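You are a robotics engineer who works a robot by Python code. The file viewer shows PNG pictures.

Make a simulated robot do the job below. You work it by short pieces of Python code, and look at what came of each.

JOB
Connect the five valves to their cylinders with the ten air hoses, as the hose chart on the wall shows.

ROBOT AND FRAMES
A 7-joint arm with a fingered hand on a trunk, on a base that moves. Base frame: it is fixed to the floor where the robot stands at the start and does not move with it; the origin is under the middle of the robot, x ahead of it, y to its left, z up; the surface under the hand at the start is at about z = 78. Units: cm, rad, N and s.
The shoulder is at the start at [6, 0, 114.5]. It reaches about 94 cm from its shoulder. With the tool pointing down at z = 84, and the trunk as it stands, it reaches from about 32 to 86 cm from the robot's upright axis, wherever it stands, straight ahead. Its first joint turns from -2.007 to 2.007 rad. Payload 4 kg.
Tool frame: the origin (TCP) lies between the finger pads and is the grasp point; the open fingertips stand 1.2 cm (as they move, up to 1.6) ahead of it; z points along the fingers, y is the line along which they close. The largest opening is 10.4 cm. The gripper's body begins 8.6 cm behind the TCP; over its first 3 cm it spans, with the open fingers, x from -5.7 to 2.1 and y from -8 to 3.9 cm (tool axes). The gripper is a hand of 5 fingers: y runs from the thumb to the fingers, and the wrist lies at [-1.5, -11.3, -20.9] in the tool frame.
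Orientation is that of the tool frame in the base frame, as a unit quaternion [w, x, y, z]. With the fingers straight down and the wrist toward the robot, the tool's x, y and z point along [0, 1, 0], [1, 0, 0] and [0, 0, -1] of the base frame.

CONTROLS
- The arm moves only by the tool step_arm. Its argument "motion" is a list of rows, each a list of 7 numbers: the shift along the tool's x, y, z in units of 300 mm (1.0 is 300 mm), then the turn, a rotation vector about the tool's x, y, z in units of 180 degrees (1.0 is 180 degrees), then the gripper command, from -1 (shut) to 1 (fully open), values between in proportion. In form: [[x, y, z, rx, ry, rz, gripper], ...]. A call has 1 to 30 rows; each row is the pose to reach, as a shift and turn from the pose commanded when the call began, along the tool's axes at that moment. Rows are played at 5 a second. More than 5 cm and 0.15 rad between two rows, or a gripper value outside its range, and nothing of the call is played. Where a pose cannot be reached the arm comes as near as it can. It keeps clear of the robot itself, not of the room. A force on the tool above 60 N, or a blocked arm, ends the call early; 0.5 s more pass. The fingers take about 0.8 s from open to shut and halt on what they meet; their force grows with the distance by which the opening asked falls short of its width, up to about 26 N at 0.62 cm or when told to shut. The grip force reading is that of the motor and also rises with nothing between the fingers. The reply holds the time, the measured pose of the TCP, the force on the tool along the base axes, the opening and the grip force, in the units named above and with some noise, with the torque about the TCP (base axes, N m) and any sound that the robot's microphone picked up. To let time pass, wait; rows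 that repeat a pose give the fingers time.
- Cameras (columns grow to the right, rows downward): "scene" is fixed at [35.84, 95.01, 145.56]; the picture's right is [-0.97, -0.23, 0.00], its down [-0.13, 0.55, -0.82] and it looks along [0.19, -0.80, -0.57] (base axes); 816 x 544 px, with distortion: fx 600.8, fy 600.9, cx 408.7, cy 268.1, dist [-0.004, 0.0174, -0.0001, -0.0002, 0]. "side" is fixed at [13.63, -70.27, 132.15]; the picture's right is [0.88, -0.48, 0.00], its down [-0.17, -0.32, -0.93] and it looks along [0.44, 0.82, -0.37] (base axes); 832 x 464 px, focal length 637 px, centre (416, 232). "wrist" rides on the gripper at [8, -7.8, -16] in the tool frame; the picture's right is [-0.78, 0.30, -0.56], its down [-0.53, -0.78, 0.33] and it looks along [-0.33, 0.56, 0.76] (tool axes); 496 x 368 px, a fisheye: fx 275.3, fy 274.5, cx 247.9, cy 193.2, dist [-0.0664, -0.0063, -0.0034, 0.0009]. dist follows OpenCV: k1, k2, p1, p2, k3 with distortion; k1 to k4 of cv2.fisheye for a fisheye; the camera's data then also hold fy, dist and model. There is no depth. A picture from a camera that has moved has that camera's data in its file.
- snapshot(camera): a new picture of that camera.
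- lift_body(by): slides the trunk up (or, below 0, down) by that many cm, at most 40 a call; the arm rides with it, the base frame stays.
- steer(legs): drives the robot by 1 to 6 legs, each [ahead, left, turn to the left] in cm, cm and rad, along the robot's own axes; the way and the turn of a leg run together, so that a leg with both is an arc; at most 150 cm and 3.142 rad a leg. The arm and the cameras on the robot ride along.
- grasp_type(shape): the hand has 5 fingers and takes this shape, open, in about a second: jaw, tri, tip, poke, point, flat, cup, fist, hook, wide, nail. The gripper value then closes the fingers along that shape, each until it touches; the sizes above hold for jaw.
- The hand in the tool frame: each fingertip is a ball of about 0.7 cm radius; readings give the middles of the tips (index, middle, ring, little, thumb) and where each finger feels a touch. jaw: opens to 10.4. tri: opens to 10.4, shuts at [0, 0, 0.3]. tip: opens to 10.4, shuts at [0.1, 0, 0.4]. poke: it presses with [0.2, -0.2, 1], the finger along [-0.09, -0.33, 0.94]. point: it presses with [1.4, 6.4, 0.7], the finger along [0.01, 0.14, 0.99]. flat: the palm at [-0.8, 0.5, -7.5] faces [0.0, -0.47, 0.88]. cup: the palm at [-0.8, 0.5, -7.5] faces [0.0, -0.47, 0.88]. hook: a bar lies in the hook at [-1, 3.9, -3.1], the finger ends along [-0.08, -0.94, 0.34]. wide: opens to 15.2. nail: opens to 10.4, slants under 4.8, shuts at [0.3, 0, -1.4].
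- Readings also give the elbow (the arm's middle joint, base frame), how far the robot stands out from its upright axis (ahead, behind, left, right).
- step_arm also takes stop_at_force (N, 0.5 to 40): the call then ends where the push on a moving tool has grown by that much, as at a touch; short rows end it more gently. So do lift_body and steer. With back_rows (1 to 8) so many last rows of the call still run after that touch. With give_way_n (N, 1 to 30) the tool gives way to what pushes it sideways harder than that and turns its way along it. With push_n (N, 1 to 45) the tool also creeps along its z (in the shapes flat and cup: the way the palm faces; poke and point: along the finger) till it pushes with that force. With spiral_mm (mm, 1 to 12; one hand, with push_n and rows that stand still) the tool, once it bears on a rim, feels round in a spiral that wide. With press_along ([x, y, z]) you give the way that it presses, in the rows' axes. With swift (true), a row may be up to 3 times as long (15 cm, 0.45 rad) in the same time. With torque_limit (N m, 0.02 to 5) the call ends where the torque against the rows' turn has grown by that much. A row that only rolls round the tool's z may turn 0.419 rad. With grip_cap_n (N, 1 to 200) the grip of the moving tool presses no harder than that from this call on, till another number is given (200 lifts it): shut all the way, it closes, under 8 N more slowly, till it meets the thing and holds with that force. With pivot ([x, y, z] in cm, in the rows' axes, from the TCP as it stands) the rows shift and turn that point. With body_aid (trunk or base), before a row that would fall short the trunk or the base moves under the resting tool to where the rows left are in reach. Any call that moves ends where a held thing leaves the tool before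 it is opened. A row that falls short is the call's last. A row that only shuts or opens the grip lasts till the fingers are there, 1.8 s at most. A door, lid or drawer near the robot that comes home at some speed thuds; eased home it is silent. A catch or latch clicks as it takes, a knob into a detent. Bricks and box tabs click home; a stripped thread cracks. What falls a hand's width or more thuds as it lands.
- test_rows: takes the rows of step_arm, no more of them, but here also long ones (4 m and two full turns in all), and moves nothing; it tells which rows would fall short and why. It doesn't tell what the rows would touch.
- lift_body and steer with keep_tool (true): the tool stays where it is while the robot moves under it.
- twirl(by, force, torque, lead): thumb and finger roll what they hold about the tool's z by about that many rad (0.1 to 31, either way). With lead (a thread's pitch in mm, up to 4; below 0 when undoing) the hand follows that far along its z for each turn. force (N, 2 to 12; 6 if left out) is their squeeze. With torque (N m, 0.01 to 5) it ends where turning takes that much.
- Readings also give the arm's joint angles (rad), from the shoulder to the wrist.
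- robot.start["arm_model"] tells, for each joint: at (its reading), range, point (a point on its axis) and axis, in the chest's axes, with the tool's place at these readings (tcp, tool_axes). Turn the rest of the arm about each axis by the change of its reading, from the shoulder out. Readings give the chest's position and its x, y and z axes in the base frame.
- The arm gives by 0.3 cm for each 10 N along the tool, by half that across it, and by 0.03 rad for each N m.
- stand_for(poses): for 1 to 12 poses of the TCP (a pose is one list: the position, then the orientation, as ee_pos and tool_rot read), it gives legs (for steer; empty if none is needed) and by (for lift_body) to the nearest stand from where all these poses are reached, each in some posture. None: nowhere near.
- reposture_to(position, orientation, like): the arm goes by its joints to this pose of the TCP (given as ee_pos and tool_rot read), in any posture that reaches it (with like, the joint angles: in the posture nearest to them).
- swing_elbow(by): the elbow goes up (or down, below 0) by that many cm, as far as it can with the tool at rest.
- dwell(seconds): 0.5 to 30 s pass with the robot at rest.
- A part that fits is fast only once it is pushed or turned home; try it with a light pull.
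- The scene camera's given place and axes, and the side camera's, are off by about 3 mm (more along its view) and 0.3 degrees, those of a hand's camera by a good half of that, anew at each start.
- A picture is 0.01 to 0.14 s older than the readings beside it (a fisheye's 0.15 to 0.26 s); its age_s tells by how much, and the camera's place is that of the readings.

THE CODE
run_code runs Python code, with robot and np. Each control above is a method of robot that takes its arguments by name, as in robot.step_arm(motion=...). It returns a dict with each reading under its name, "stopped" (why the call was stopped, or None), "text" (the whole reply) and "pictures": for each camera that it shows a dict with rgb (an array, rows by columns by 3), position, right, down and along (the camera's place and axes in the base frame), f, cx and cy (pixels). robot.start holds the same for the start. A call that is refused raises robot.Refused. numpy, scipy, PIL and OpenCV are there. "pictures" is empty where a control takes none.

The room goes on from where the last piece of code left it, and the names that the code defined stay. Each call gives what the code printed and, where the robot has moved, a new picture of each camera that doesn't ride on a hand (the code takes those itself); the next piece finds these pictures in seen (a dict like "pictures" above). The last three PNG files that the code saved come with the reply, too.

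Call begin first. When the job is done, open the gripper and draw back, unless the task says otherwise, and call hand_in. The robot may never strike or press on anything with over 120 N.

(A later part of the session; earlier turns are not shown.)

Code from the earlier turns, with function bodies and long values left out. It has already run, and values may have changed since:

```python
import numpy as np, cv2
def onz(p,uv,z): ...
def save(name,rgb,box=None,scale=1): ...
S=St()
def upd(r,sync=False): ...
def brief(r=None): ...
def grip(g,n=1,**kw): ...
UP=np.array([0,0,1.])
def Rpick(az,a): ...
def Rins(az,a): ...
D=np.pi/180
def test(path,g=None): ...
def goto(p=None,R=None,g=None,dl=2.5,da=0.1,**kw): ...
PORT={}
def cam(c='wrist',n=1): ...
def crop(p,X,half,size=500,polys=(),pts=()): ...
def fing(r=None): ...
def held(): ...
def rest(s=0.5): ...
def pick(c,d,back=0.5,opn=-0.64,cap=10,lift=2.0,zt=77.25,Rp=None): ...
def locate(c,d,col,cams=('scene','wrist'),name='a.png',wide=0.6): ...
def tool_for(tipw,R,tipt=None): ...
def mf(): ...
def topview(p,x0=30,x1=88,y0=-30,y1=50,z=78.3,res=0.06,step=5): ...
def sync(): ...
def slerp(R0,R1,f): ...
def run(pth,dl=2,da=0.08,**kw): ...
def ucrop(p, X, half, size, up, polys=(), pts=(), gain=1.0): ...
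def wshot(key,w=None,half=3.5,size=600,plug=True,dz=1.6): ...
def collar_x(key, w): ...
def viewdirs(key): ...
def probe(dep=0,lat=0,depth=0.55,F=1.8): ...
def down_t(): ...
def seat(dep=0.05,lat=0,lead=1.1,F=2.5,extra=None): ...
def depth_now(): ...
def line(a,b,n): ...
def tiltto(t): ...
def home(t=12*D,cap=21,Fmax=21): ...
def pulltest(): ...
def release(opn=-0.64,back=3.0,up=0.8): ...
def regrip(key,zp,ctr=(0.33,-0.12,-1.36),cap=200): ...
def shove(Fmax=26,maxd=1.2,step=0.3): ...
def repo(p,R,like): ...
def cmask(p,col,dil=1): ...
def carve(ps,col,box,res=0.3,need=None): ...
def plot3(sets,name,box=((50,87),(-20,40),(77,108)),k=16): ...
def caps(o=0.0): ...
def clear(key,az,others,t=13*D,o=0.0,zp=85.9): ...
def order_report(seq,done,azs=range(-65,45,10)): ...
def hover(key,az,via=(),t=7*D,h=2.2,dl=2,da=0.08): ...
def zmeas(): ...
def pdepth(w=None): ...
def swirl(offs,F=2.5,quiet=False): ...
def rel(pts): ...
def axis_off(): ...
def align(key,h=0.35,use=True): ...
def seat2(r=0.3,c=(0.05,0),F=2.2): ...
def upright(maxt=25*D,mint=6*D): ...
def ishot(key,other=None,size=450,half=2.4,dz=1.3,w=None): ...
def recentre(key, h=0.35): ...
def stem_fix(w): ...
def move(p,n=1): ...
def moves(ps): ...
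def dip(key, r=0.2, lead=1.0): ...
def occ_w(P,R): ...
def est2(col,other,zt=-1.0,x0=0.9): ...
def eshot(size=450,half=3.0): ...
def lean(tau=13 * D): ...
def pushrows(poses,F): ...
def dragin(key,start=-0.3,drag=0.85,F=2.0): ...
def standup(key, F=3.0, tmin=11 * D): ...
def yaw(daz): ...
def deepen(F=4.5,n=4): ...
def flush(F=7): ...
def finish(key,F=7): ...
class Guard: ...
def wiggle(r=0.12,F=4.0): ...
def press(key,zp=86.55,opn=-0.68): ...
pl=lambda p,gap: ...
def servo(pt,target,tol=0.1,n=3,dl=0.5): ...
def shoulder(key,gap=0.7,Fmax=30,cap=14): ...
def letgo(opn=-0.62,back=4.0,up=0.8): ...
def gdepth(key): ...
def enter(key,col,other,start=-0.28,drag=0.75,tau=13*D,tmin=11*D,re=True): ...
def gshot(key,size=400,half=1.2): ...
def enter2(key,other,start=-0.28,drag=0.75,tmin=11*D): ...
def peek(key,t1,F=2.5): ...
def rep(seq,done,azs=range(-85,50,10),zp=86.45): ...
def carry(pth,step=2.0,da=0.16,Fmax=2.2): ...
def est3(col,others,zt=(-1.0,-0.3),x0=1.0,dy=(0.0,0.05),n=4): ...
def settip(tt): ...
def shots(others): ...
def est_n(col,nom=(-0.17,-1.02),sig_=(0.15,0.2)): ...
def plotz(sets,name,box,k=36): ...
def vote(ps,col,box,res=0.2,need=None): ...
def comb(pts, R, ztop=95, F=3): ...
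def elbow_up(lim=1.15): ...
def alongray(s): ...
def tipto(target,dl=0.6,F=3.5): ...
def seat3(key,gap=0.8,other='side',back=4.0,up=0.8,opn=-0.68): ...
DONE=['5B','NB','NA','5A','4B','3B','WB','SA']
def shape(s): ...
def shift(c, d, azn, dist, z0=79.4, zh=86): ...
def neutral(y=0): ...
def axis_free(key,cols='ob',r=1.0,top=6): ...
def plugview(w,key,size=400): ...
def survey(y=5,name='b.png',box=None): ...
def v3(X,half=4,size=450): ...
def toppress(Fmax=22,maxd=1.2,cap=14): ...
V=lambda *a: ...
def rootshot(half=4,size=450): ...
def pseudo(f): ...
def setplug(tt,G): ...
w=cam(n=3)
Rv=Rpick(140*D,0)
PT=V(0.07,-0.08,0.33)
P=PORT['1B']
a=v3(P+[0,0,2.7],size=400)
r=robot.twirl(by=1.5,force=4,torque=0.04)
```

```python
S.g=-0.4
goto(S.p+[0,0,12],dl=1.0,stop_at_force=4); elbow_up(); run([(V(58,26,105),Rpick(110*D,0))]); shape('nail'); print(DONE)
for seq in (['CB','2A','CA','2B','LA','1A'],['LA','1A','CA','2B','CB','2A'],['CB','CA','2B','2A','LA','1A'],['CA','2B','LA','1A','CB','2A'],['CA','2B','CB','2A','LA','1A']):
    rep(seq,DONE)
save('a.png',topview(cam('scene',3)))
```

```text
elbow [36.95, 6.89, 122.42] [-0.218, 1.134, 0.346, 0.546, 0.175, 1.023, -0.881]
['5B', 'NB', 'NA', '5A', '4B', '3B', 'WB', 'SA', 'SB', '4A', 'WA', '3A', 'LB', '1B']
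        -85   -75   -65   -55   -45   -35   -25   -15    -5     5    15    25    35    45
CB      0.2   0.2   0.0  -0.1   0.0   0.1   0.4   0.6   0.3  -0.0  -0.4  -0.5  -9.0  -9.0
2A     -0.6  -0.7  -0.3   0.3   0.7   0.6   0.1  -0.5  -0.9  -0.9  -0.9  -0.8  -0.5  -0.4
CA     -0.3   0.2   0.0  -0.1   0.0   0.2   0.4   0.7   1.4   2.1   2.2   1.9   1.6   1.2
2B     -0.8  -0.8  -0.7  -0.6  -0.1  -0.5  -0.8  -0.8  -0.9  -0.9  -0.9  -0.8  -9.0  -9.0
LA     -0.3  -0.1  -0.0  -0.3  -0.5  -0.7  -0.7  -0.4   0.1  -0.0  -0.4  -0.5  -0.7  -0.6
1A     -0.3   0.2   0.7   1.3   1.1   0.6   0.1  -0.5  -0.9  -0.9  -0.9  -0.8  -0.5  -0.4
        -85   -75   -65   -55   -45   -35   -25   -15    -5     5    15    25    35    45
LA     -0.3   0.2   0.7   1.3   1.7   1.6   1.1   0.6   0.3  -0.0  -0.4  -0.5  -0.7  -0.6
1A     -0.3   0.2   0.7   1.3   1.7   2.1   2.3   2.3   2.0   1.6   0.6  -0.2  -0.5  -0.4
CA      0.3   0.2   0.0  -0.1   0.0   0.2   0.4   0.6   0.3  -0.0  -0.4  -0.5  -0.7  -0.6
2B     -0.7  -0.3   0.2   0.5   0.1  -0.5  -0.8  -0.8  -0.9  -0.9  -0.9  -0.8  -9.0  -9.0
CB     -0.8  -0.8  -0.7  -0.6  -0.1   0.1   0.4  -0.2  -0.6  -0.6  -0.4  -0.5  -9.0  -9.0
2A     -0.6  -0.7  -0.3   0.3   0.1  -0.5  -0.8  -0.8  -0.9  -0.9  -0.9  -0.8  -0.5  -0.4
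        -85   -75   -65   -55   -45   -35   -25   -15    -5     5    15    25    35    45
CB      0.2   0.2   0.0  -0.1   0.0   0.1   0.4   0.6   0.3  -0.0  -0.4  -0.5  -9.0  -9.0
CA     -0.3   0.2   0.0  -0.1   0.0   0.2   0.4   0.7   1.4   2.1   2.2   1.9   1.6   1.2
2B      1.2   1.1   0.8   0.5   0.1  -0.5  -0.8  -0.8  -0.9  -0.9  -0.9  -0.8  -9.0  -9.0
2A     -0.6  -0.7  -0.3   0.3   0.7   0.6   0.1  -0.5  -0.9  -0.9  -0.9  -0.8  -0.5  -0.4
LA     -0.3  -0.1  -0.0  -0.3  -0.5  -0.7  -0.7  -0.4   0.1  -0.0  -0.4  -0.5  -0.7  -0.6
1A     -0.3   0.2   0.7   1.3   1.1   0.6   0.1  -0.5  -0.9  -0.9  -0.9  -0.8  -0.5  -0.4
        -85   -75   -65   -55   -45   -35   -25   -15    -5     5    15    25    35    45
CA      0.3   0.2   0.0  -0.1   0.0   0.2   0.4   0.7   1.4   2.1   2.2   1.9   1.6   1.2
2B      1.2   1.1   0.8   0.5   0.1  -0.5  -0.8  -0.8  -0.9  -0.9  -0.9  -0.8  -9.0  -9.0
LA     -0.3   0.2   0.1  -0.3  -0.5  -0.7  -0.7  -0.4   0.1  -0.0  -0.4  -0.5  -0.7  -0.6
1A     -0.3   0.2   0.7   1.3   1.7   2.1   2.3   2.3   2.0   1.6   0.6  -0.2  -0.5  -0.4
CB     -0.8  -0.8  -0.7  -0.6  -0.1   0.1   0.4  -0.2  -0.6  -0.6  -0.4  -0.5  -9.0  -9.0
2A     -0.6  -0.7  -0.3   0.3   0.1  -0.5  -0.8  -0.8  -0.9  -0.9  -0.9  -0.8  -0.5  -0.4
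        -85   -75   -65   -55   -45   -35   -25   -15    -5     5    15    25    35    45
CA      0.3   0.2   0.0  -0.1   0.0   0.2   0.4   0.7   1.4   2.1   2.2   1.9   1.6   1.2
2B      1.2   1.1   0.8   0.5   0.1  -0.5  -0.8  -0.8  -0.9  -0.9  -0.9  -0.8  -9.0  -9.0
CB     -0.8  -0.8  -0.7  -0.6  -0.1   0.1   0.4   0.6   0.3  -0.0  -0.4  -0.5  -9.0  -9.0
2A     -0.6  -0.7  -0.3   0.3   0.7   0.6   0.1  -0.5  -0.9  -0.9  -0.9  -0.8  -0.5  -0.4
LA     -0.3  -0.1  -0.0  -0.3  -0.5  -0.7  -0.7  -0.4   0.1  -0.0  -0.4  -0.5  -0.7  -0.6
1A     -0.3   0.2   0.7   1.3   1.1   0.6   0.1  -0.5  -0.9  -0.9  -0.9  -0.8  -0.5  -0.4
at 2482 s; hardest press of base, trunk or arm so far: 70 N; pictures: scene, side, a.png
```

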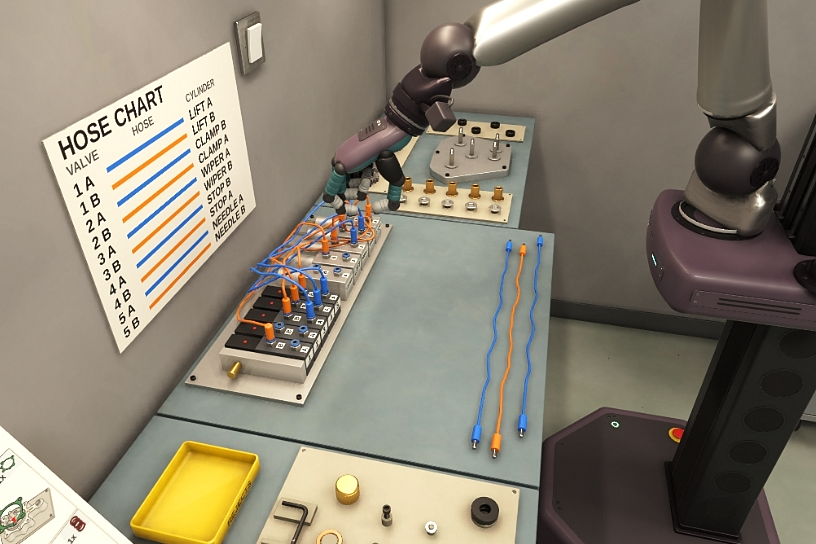

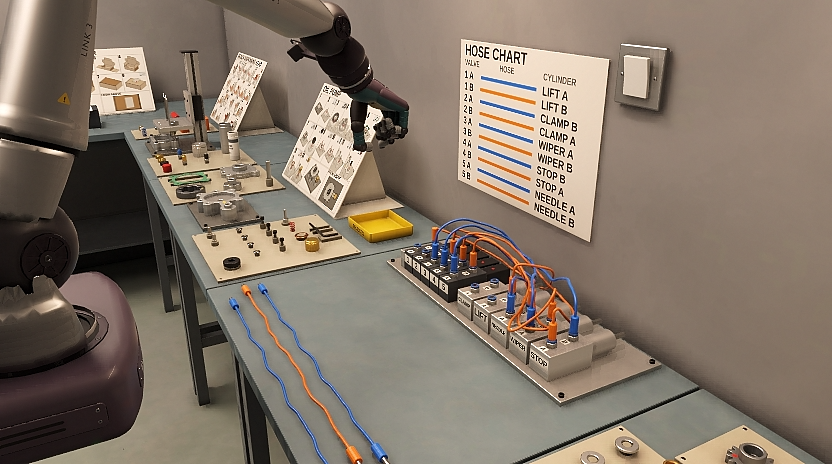

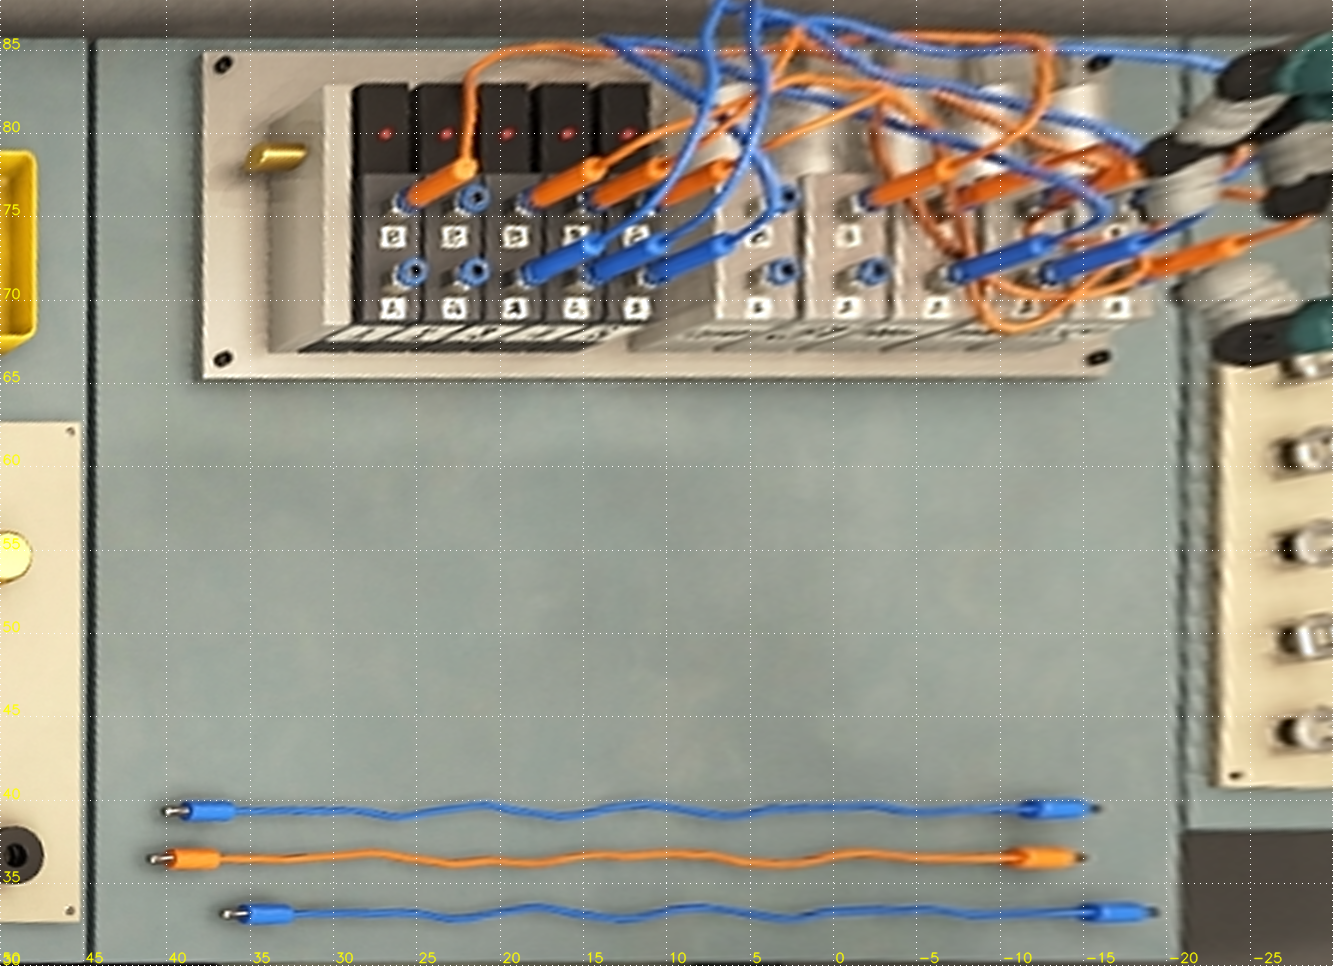

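```python
neutral(-8)
run([(V(43,-11,93),Rpick(40*D,0))]); elbow_up(); rest()
cb,db=locate(V(39.37,-12.8,78.5),V(0,-1,0),'b',cams=('scene','wrist'),name=None)
co,do=locate(V(36.5,-11.9,78.5),V(0,-1,0),'o',cams=('scene','wrist'),name=None)
ok=shift(cb+[0.15,0,0],db,0,5.0)
if ok: elbow_up(); ok=shift(co,do,0,1.8)
save('a.png',topview(cam('scene',3),x0=30,x1=55,y0=-22,y1=10,res=0.04)); print(S.r['joint angles'])
```

```text
reposture t2487.2 p[53.06, -7.94, 107.04] F[0.3, -0.1, -0.2] M[-0.04, 0.01, -0.02] w1.87 gf0.1  [0.412, 0.14, 0.164, 1.85, 0.258, 0.539, -0.436] [10.4, -2.29, 142.11]
elbow [13.44, 1.76, 141.69] [-0.213, 0.223, -0.358, 2.279, -1.161, 0.375, 1.798]
plug [ 39.22 -12.87  78.55] [-0.01 -1.   -0.02] az -91 q 0.16
plug [ 36.32 -11.93  78.62] [-0.01 -1.   -0.  ] az -90 q 0.17
t2502.2 p[37.76, -12.9, 79.58] F[-0.2, 0.0, 0.8] M[0.0, 0.0, 0.0] w0.00 gf5.0 
t2506.3 p[43.18, -12.8, 79.48] F[0.5, -0.2, -0.3] M[0.01, 0.01, -0.01] w0.00 gf5.0 
elbow [23.98, 3.89, 137.34] [-0.209, 0.55, -0.298, 2.1, -0.86, 0.668, 2.253]
t2514.9 p[34.55, -12.14, 79.32] F[-0.6, -0.9, -0.3] M[0.0, -0.01, -0.01] w0.00 gf4.7 
t2517.0 p[36.76, -12.11, 79.37] F[-0.1, 0.9, 0.0] M[0.0, 0.01, 0.02] w0.00 gf4.8 
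[-0.264, 0.459, -0.325, 2.293, -0.963, 0.627, 2.4]
at 2519 s; hardest press of base, trunk or arm so far: 70 N; pictures: scene, side, a.png
```

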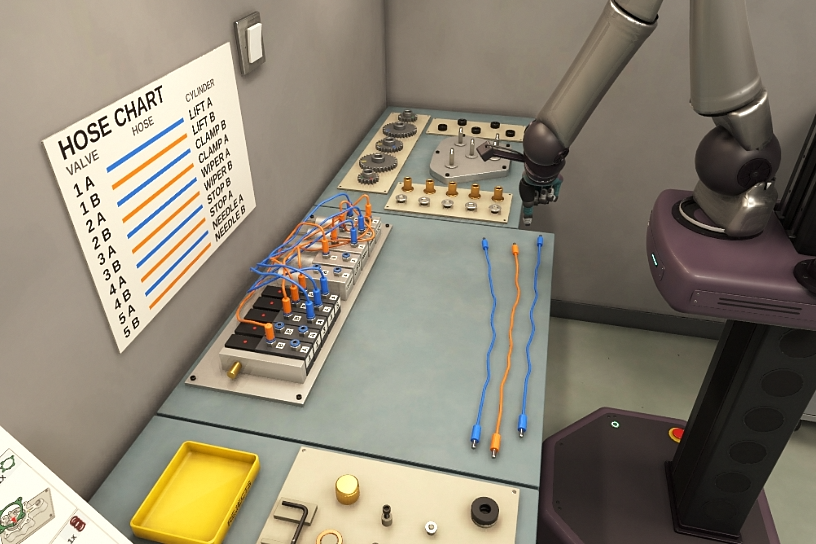

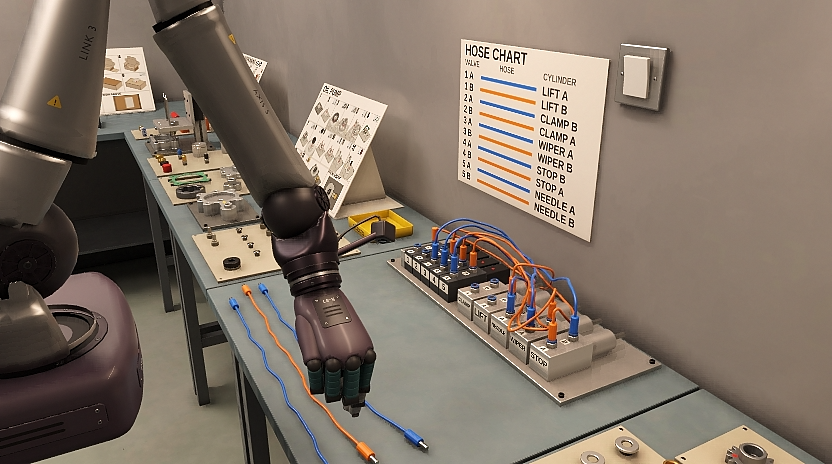

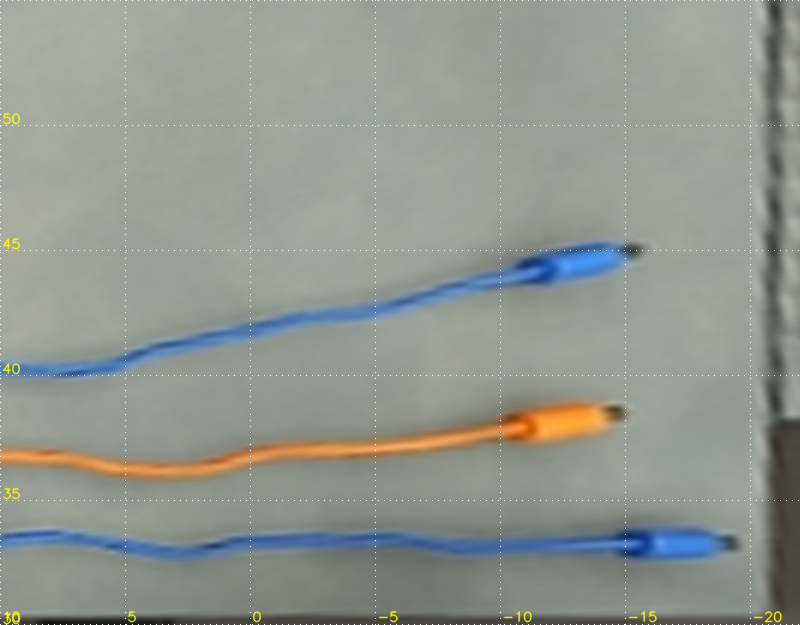

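```python
shape('nail'); c=V(38.1,-11.9,78.5); R3=Rpick(-84*D,0)
ok=run([(V(38,-12,88),Rpick(-45*D,0)),(np.r_[c[:2],85],R3)]); elbow_up()
c,d=locate(c,V(0.1,-1,0),'o',cams=('scene','wrist'),wide=0.8)
Rt=Rins(8*D,16*D); pt=tool_for(PORT['CA']+[0,0,2.5],Rt)
post=[(V(40,-10,88),R3),(V(47,-3,95),slerp(R3,Rt,0.4)),(V(56,4,97),slerp(R3,Rt,0.8)),(V(63,8,97),Rt),(V(69,10.5,96),Rt)]
print(test(post+[(pt,Rt),(pt-[0,0,3.5],Rins(8*D,10*D))])['text'][:200])
```

```text
elbow [29.23, 0.27, 133.34] [-0.014, 0.731, -0.284, 1.777, -0.035, 1.264, 2.793]
plug [ 38.08 -11.93  78.51] [ 0.14 -0.99  0.  ] az -82 q 0.10
every row is in reach
fingertips at the last pose, as now bent (base frame): [[69.2, 12.7, 86.5], [66.3, 10.3, 88.3], [65.9, 9.9, 90.0], [65.4, 9.7, 91.2], [69.4, 9.5, 86.5]]
at 2527 s; hardest press of base, trunk or arm so far: 70 N; pictures: scene, side, a.png
```

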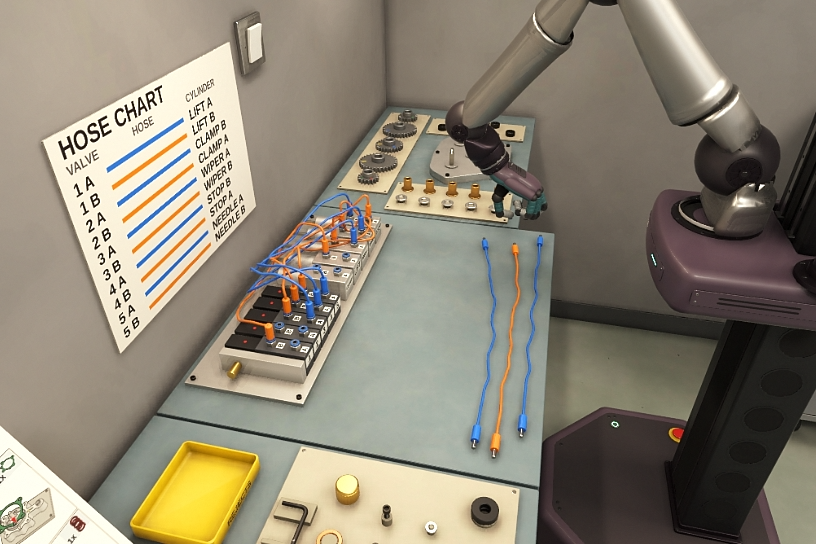

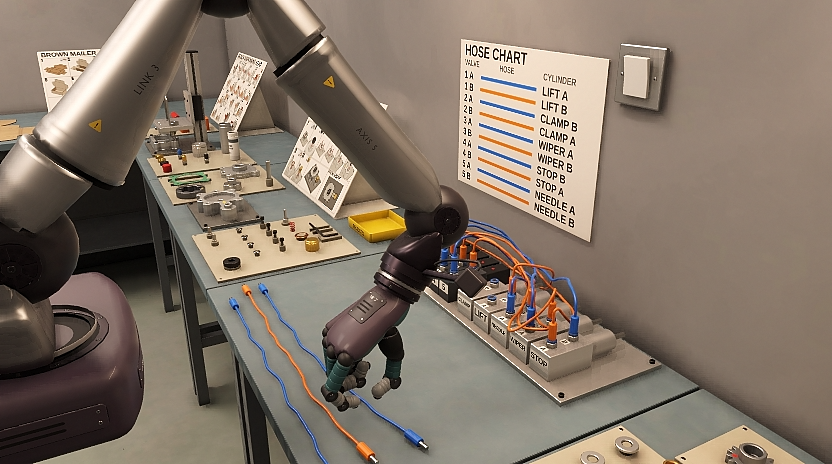

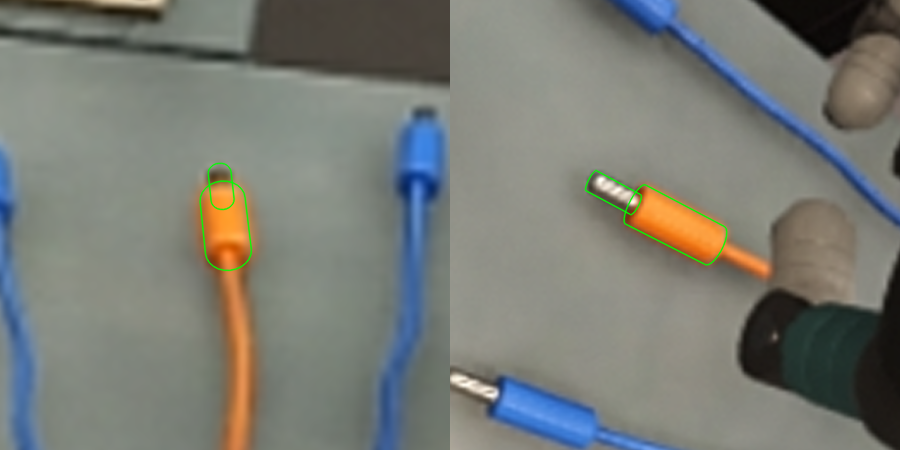

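```python
ok=pick(c,d,back=0.62,opn=-0.66); print(ok,S.r['joint angles'])
post=[(V(40,-11,88),R3),(V(48,-8,97),slerp(R3,Rt,0.4)),(V(58,-4,101),slerp(R3,Rt,0.8)),(V(65,-1,102),Rt),(V(68,9,97),Rt)]
if ok and S.r['gripper_force']>8:
    ok=run(post,dl=1.5); rest(); elbow_up(); print(ok,brief(),mf(),fing(),S.r['joint angles'])
    est_n('o'); save('a.png',shots(['scene','side']))
    save('b.png',np.hstack([crop(cam('scene',2),[56,16,82],22,550),wshot('CA',S.w,half=8,size=550,dz=3)]))
```

```text
!! follow ended: ep 0.52 er 0.005 t2532.0 p[38.24, -11.06, 77.28] F[0.1, -1.5, -0.1] M[0.04, 0.03, 0.03] w1.83 gf0.2 STOP stopped in row 8: the force on the tool changed by as much as was asked; the commanded pose now lies on the row's line, as far along as the tool got
down t2532.0 p[38.24, -11.06, 77.28] F[0.1, -1.5, -0.1] M[0.04, 0.03, 0.03] w1.83 gf0.2 STOP stopped in row 8: the force on the tool changed by as much as was asked; the commanded pose now lies on the row's line, as far along as the tool got tips [0.31, 1.66, -1.41] [0.21, -1.67, -1.43] touch [[0.62, 1.2, -0.69], None, None, None, None]
shut t2533.5 p[38.29, -11.1, 77.27] F[-0.4, 0.0, 0.7] M[0.0, -0.01, 0.01] w0.74 gf5.3  tips [0.41, 0.89, -1.4] [0.2, -1.31, -1.53] touch [[0.37, 0.48, -1.37], None, None, None, [0.33, -0.67, -1.39]]
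up t2535.5 p[38.12, -10.95, 79.38] F[-0.7, 0.2, -0.1] M[-0.03, 0.02, 0.0] w0.60 gf10.2  tips [0.41, 0.89, -1.4] [0.3, -1.12, -1.6] touch [[0.31, 0.34, -1.37], None, None, None, [0.24, -0.67, -1.4]]
True [-0.028, 0.867, -0.272, 1.773, -0.002, 1.133, 2.786]
elbow [29.51, -5.37, 132.91] [0.223, 0.757, 0.138, 1.78, 1.96, 0.962, 2.262]
True t2545.4 p[67.67, 9.08, 97.08] F[0.5, 0.4, -1.0] M[0.0, 0.0, -0.02] w0.62 gf10.4  [-0.16, -0.07, -0.07] tips [0.49, 0.93, -1.44] [0.29, -1.13, -1.48] touch [[0.24, 0.43, -1.14], None, None, None, [0.28, -0.74, -1.33]] [0.223, 0.757, 0.138, 1.78, 1.96, 0.962, 2.262]
tip_t [ 3.44 -0.31 -1.02] d_t [ 1.   -0.07 -0.04] q 0.22
stem fix -0.01 (score 144) tip_t [ 3.44 -0.3  -1.02]
est_n tip [ 3.41 -0.26 -0.94] miss 0.12
at 2545 s; hardest press of base, trunk or arm so far: 70 N; pictures: scene, side, a.png, b.png
```

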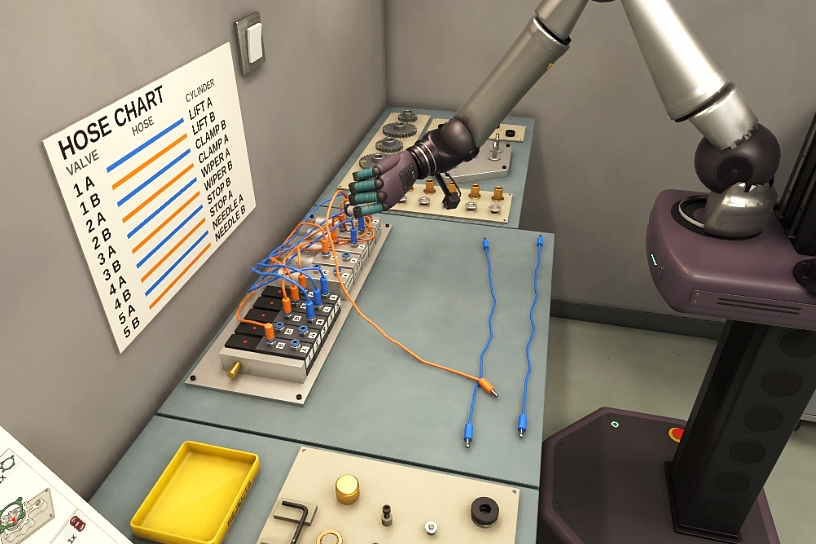

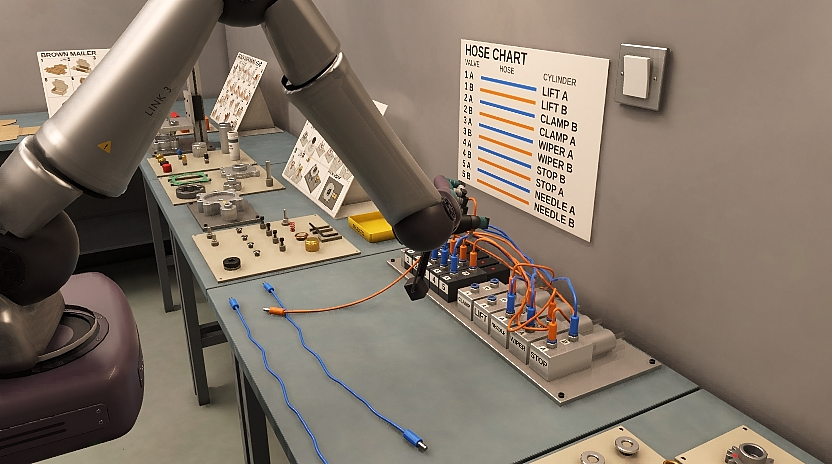

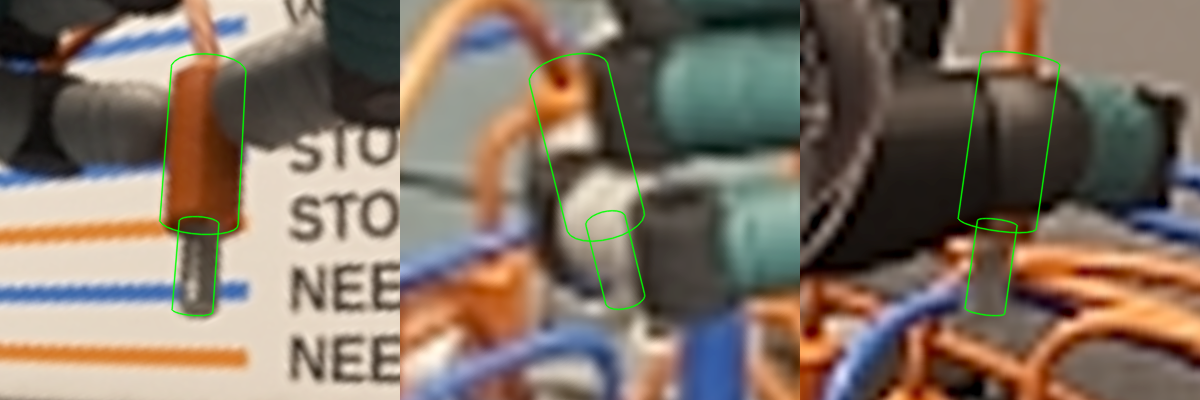

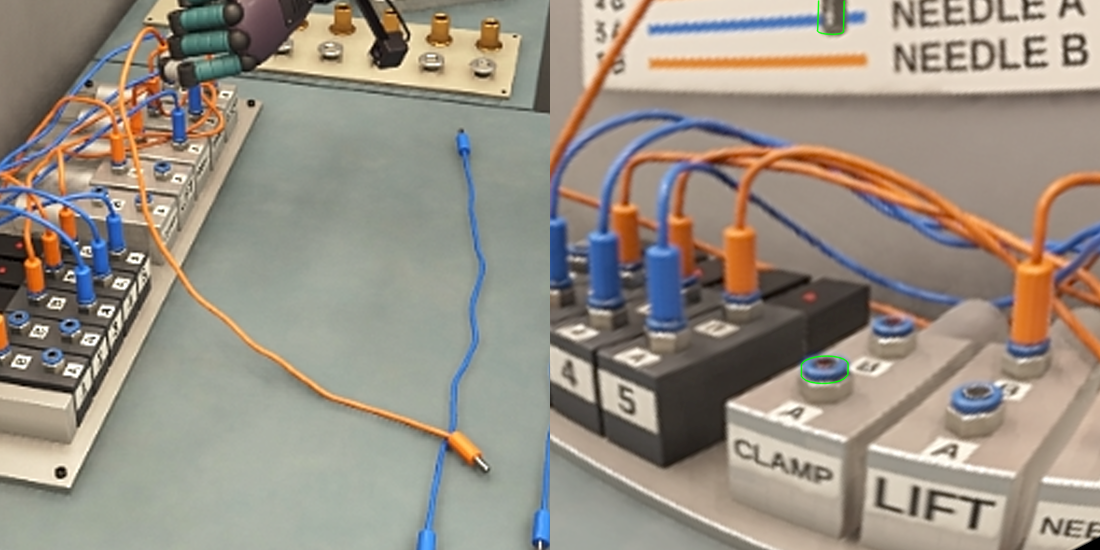

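```python
P=PORT['CA']; lean(13*D); tipto(P+[-0.5,0,6],dl=1.0); tipto(P+[-0.3,0,2.0],dl=0.7); elbow_up(1.3)
est_n('o'); save('a.png',shots(['scene','side'])); save('b.png',np.hstack([crop(cam('scene',2),[68,12,86],10,500),wshot('CA',S.w,half=6,size=500,dz=2)])); print(S.r['joint angles'],fing())
```

```text
t 16.6 lean [-0.23 -0.03 -0.97] camera low at home 80.2
tip at [68.34 10.74 89.97] [-0.05, 0.14, -0.28] 0.6
tip at [68.46 10.74 86.14] [-0.27, -0.18, -0.24] 0.6
elbow [34.8, -4.89, 126.31] [0.18, 0.995, 0.154, 1.641, 2.049, 0.974, 2.161]
tip_t [ 3.53 -0.13 -1.02] d_t [1.   0.05 0.05] q 0.27
stem fix 0.06 (score 139) tip_t [ 3.53 -0.2  -0.98]
est_n tip [ 3.53 -0.2  -0.99] miss 0.04
[0.18, 0.995, 0.154, 1.641, 2.049, 0.974, 2.161] tips [0.49, 0.93, -1.44] [0.3, -1.21, -1.49] touch [[0.27, 0.37, -1.17], None, None, None, [0.37, -0.68, -1.26]]
at 2552 s; hardest press of base, trunk or arm so far: 70 N; pictures: scene, side, a.png, b.png
```

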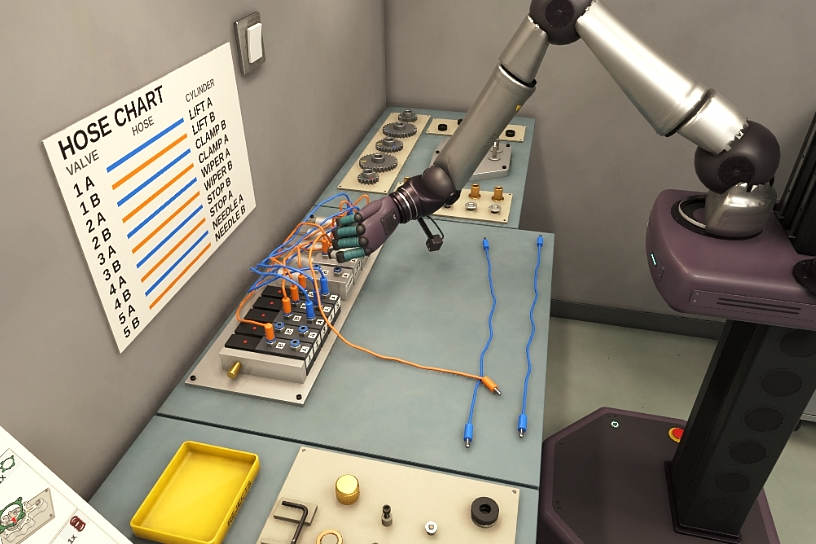

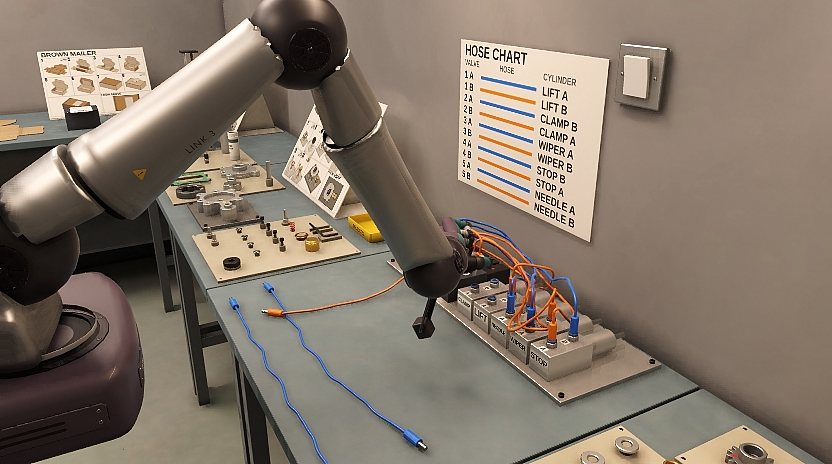

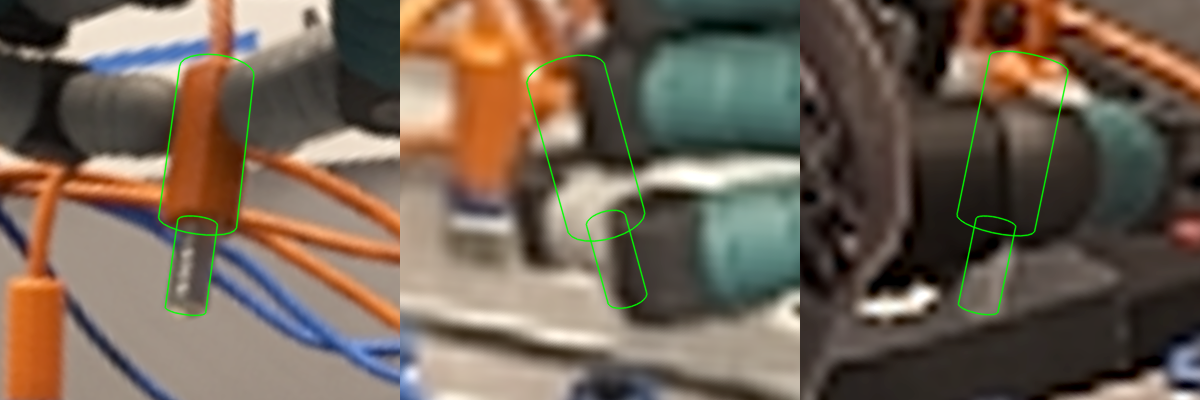

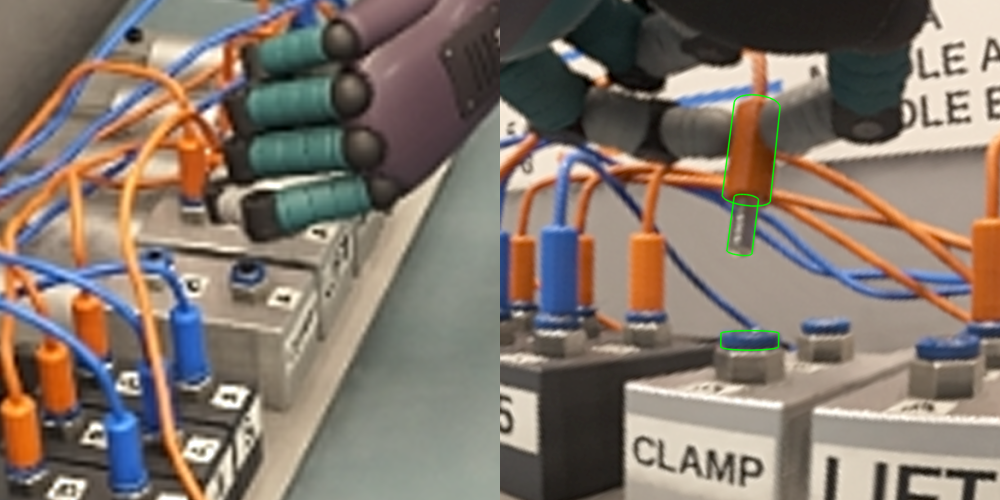

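```python
lean(13*D); est_n('o'); dp=enter2('CA','side',start=-0.28,drag=0.72,tmin=13*D)
```

```text
t 15.4 lean [-0.22 -0.03 -0.97] camera low at home 80.1
tip_t [ 3.51 -0.12 -1.02] d_t [1.   0.05 0.05] q 0.27
stem fix 0.07 (score 122) tip_t [ 3.51 -0.2  -0.98]
est_n tip [ 3.51 -0.21 -0.99] miss 0.05
dragged: depth 0.30 [0.08, -0.69, 1.7]
stood up by [-1.09 -0.15] depth 0.38 [0.5, 0.89, 3.25]
off axis [0.11 0.03]
wiggled [0.04, -0.09, 2.96] z 86.80
depth 0.65 tips [0.44, 0.75, -1.35] [0.22, -1.19, -1.43] touch [[0.33, 0.38, -1.2], None, None, None, [0.27, -0.71, -1.33]] [0.188, 1.075, 0.155, 1.634, 2.089, 1.044, 2.025]
at 2571 s; hardest press of base, trunk or arm so far: 70 N; pictures: scene, side, a.png
```

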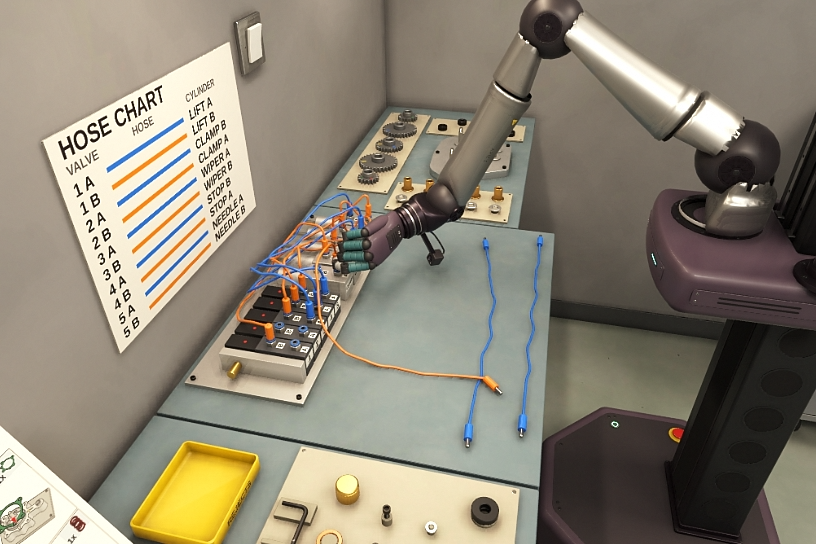

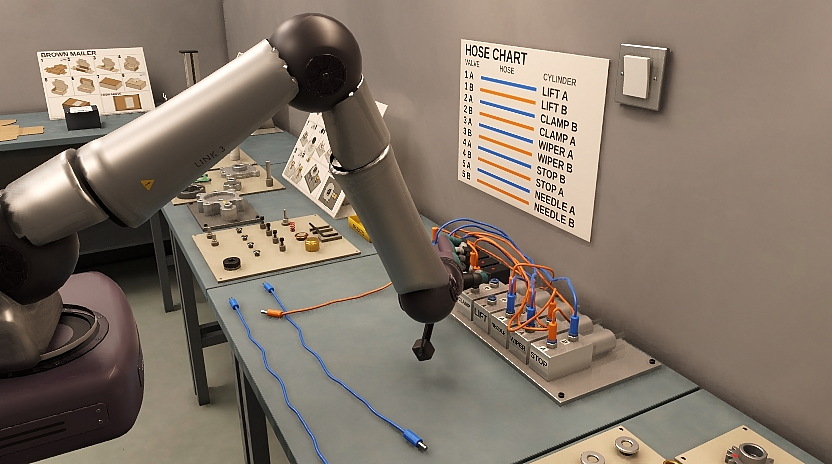

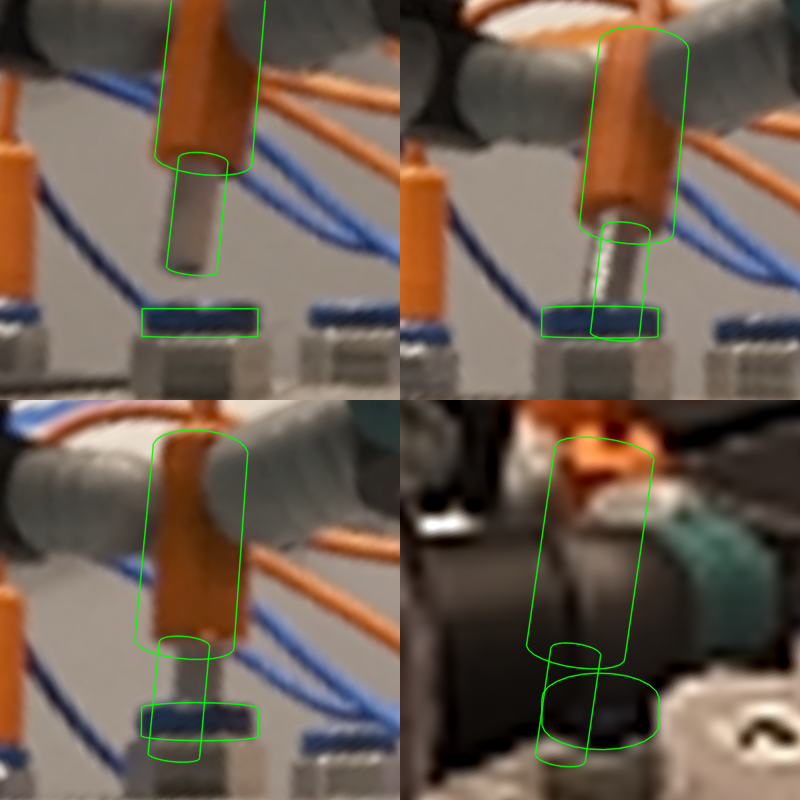

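```python
sn=seat3('CA',gap=0.78,other='side',back=4.0,up=1.0)
if sn:
    w=cam(n=3); save('b.png',np.hstack([plugview(w,k) for k in ('CA','LB','5A','5B')]))
```

```text
left [-0.02  0.06 -0.08]
t2578.3 p[70.27, 11.09, 88.36] F[-0.7, 0.3, 1.2] M[-0.04, -0.01, -0.01] w0.00 gf6.6  [0.0, -0.01, 1.34] tips [0.53, 0.41, -1.44] [0.22, -1.04, -1.61] touch [[1.0, 0.24, -1.25], None, None, None, None]
 push 0.20 [0.53, 0.26, 4.25] [] w 0.0
 push 0.45 [0.4, 0.23, 6.4] [] w 0.0
 push 0.33 [-0.62, 0.22, 8.48] [] w 0.0
 push 0.44 [-0.26, 0.91, 11.72] [] w 0.0
 push 0.97 [-0.16, 1.2, 9.86] ['heard: snap'] w 0.0
tips [0.35, 0.3, -1.47] [0.23, -0.86, -1.68] touch [[0.85, 0.28, -1.36], None, None, None, [0.71, -0.47, -1.29]]
SNAP
released t2589.3 p[66.22, 10.42, 88.66] F[-0.1, -0.6, -0.3] M[0.0, -0.01, -0.04] w1.87 gf0.2
at 2589 s; hardest press of base, trunk or arm so far: 70 N; pictures: scene, side, a.png, b.png
```

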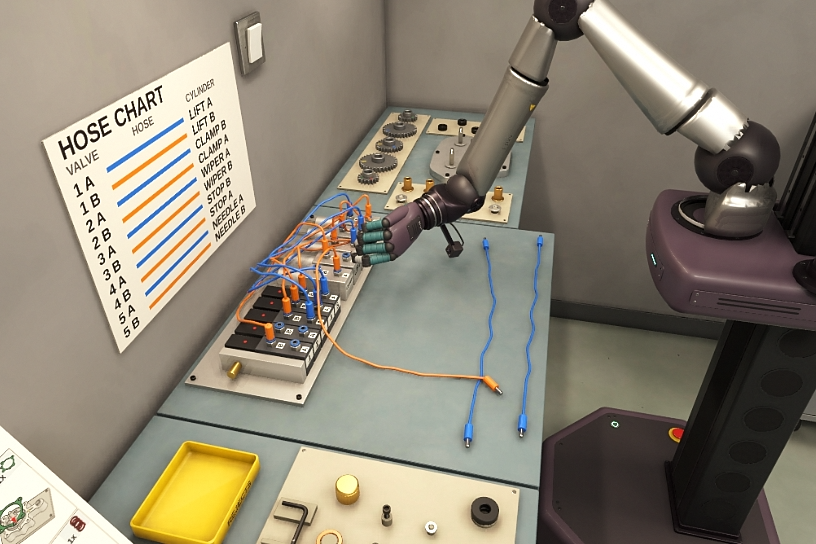

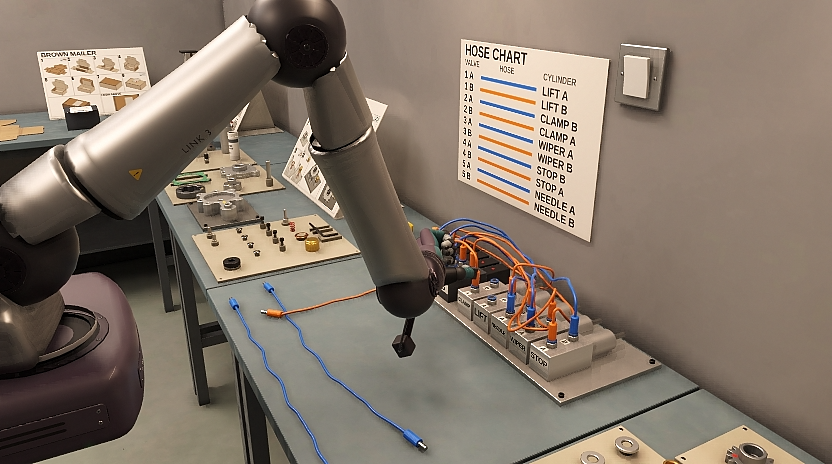

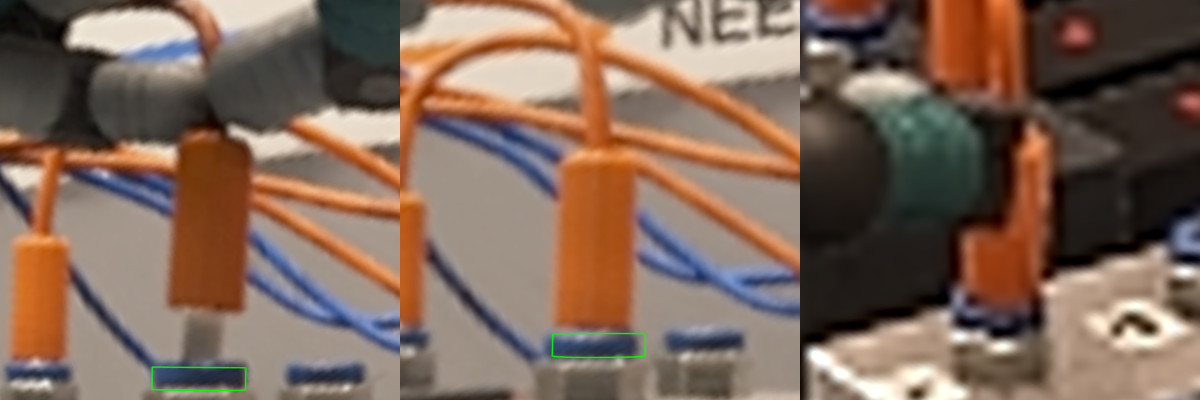

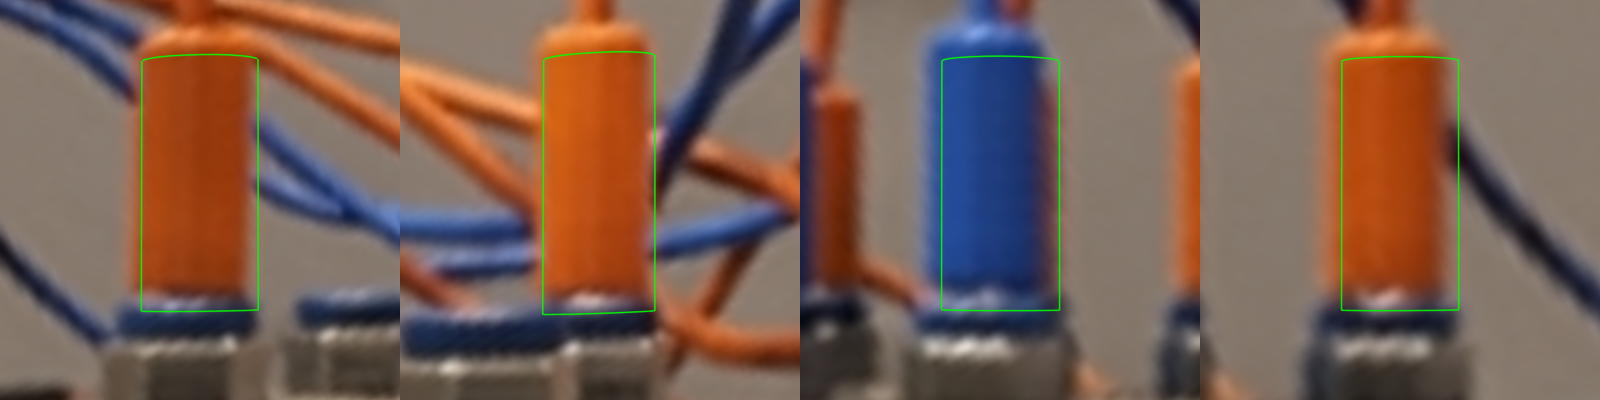

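```python
run([(V(58,8,100),S.R)]); neutral(15)
run([(V(43,29,89),Rpick(110*D,0))]); elbow_up(); rest()
X=np.array(onz(cam('scene',2),(490,384),78.5)); print(X)
c,d=locate(X,V(-0.6,0.8,0),'o',cams=('scene','wrist'),wide=1.2,name=None)
cb,db=locate(np.array(onz(cam('scene',2),(468,432),78.5)),V(0,1,0),'b',cams=('scene','wrist'),wide=1.0,name=None)
save('a.png',np.hstack([topview(cam(n=2),x0=30,x1=52,y0=18,y1=42,res=0.035),topview(cam('scene',2),x0=30,x1=52,y0=18,y1=42,res=0.035)]))
```

```text
reposture t2597.2 p[52.95, 15.03, 106.94] F[0.5, 0.5, -0.2] M[-0.05, 0.02, 0.01] w1.87 gf0.0  [-0.464, 0.171, -0.115, 1.812, -0.361, 0.578, 0.606] [11.32, 2.83, 141.9]
elbow [13.08, 15.49, 137.73] [-1.148, 0.513, -0.503, 2.07, -0.723, 0.019, 1.141]
[38.55 27.64 78.5 ]
plug [38.43 27.41 78.45] [-0.74  0.67 -0.01] az 138 q 0.17
plug [40.38 37.76 78.45] [-0.08  1.   -0.  ] az 95 q 0.14
at 2601 s; hardest press of base, trunk or arm so far: 70 N; pictures: scene, side, a.png
```

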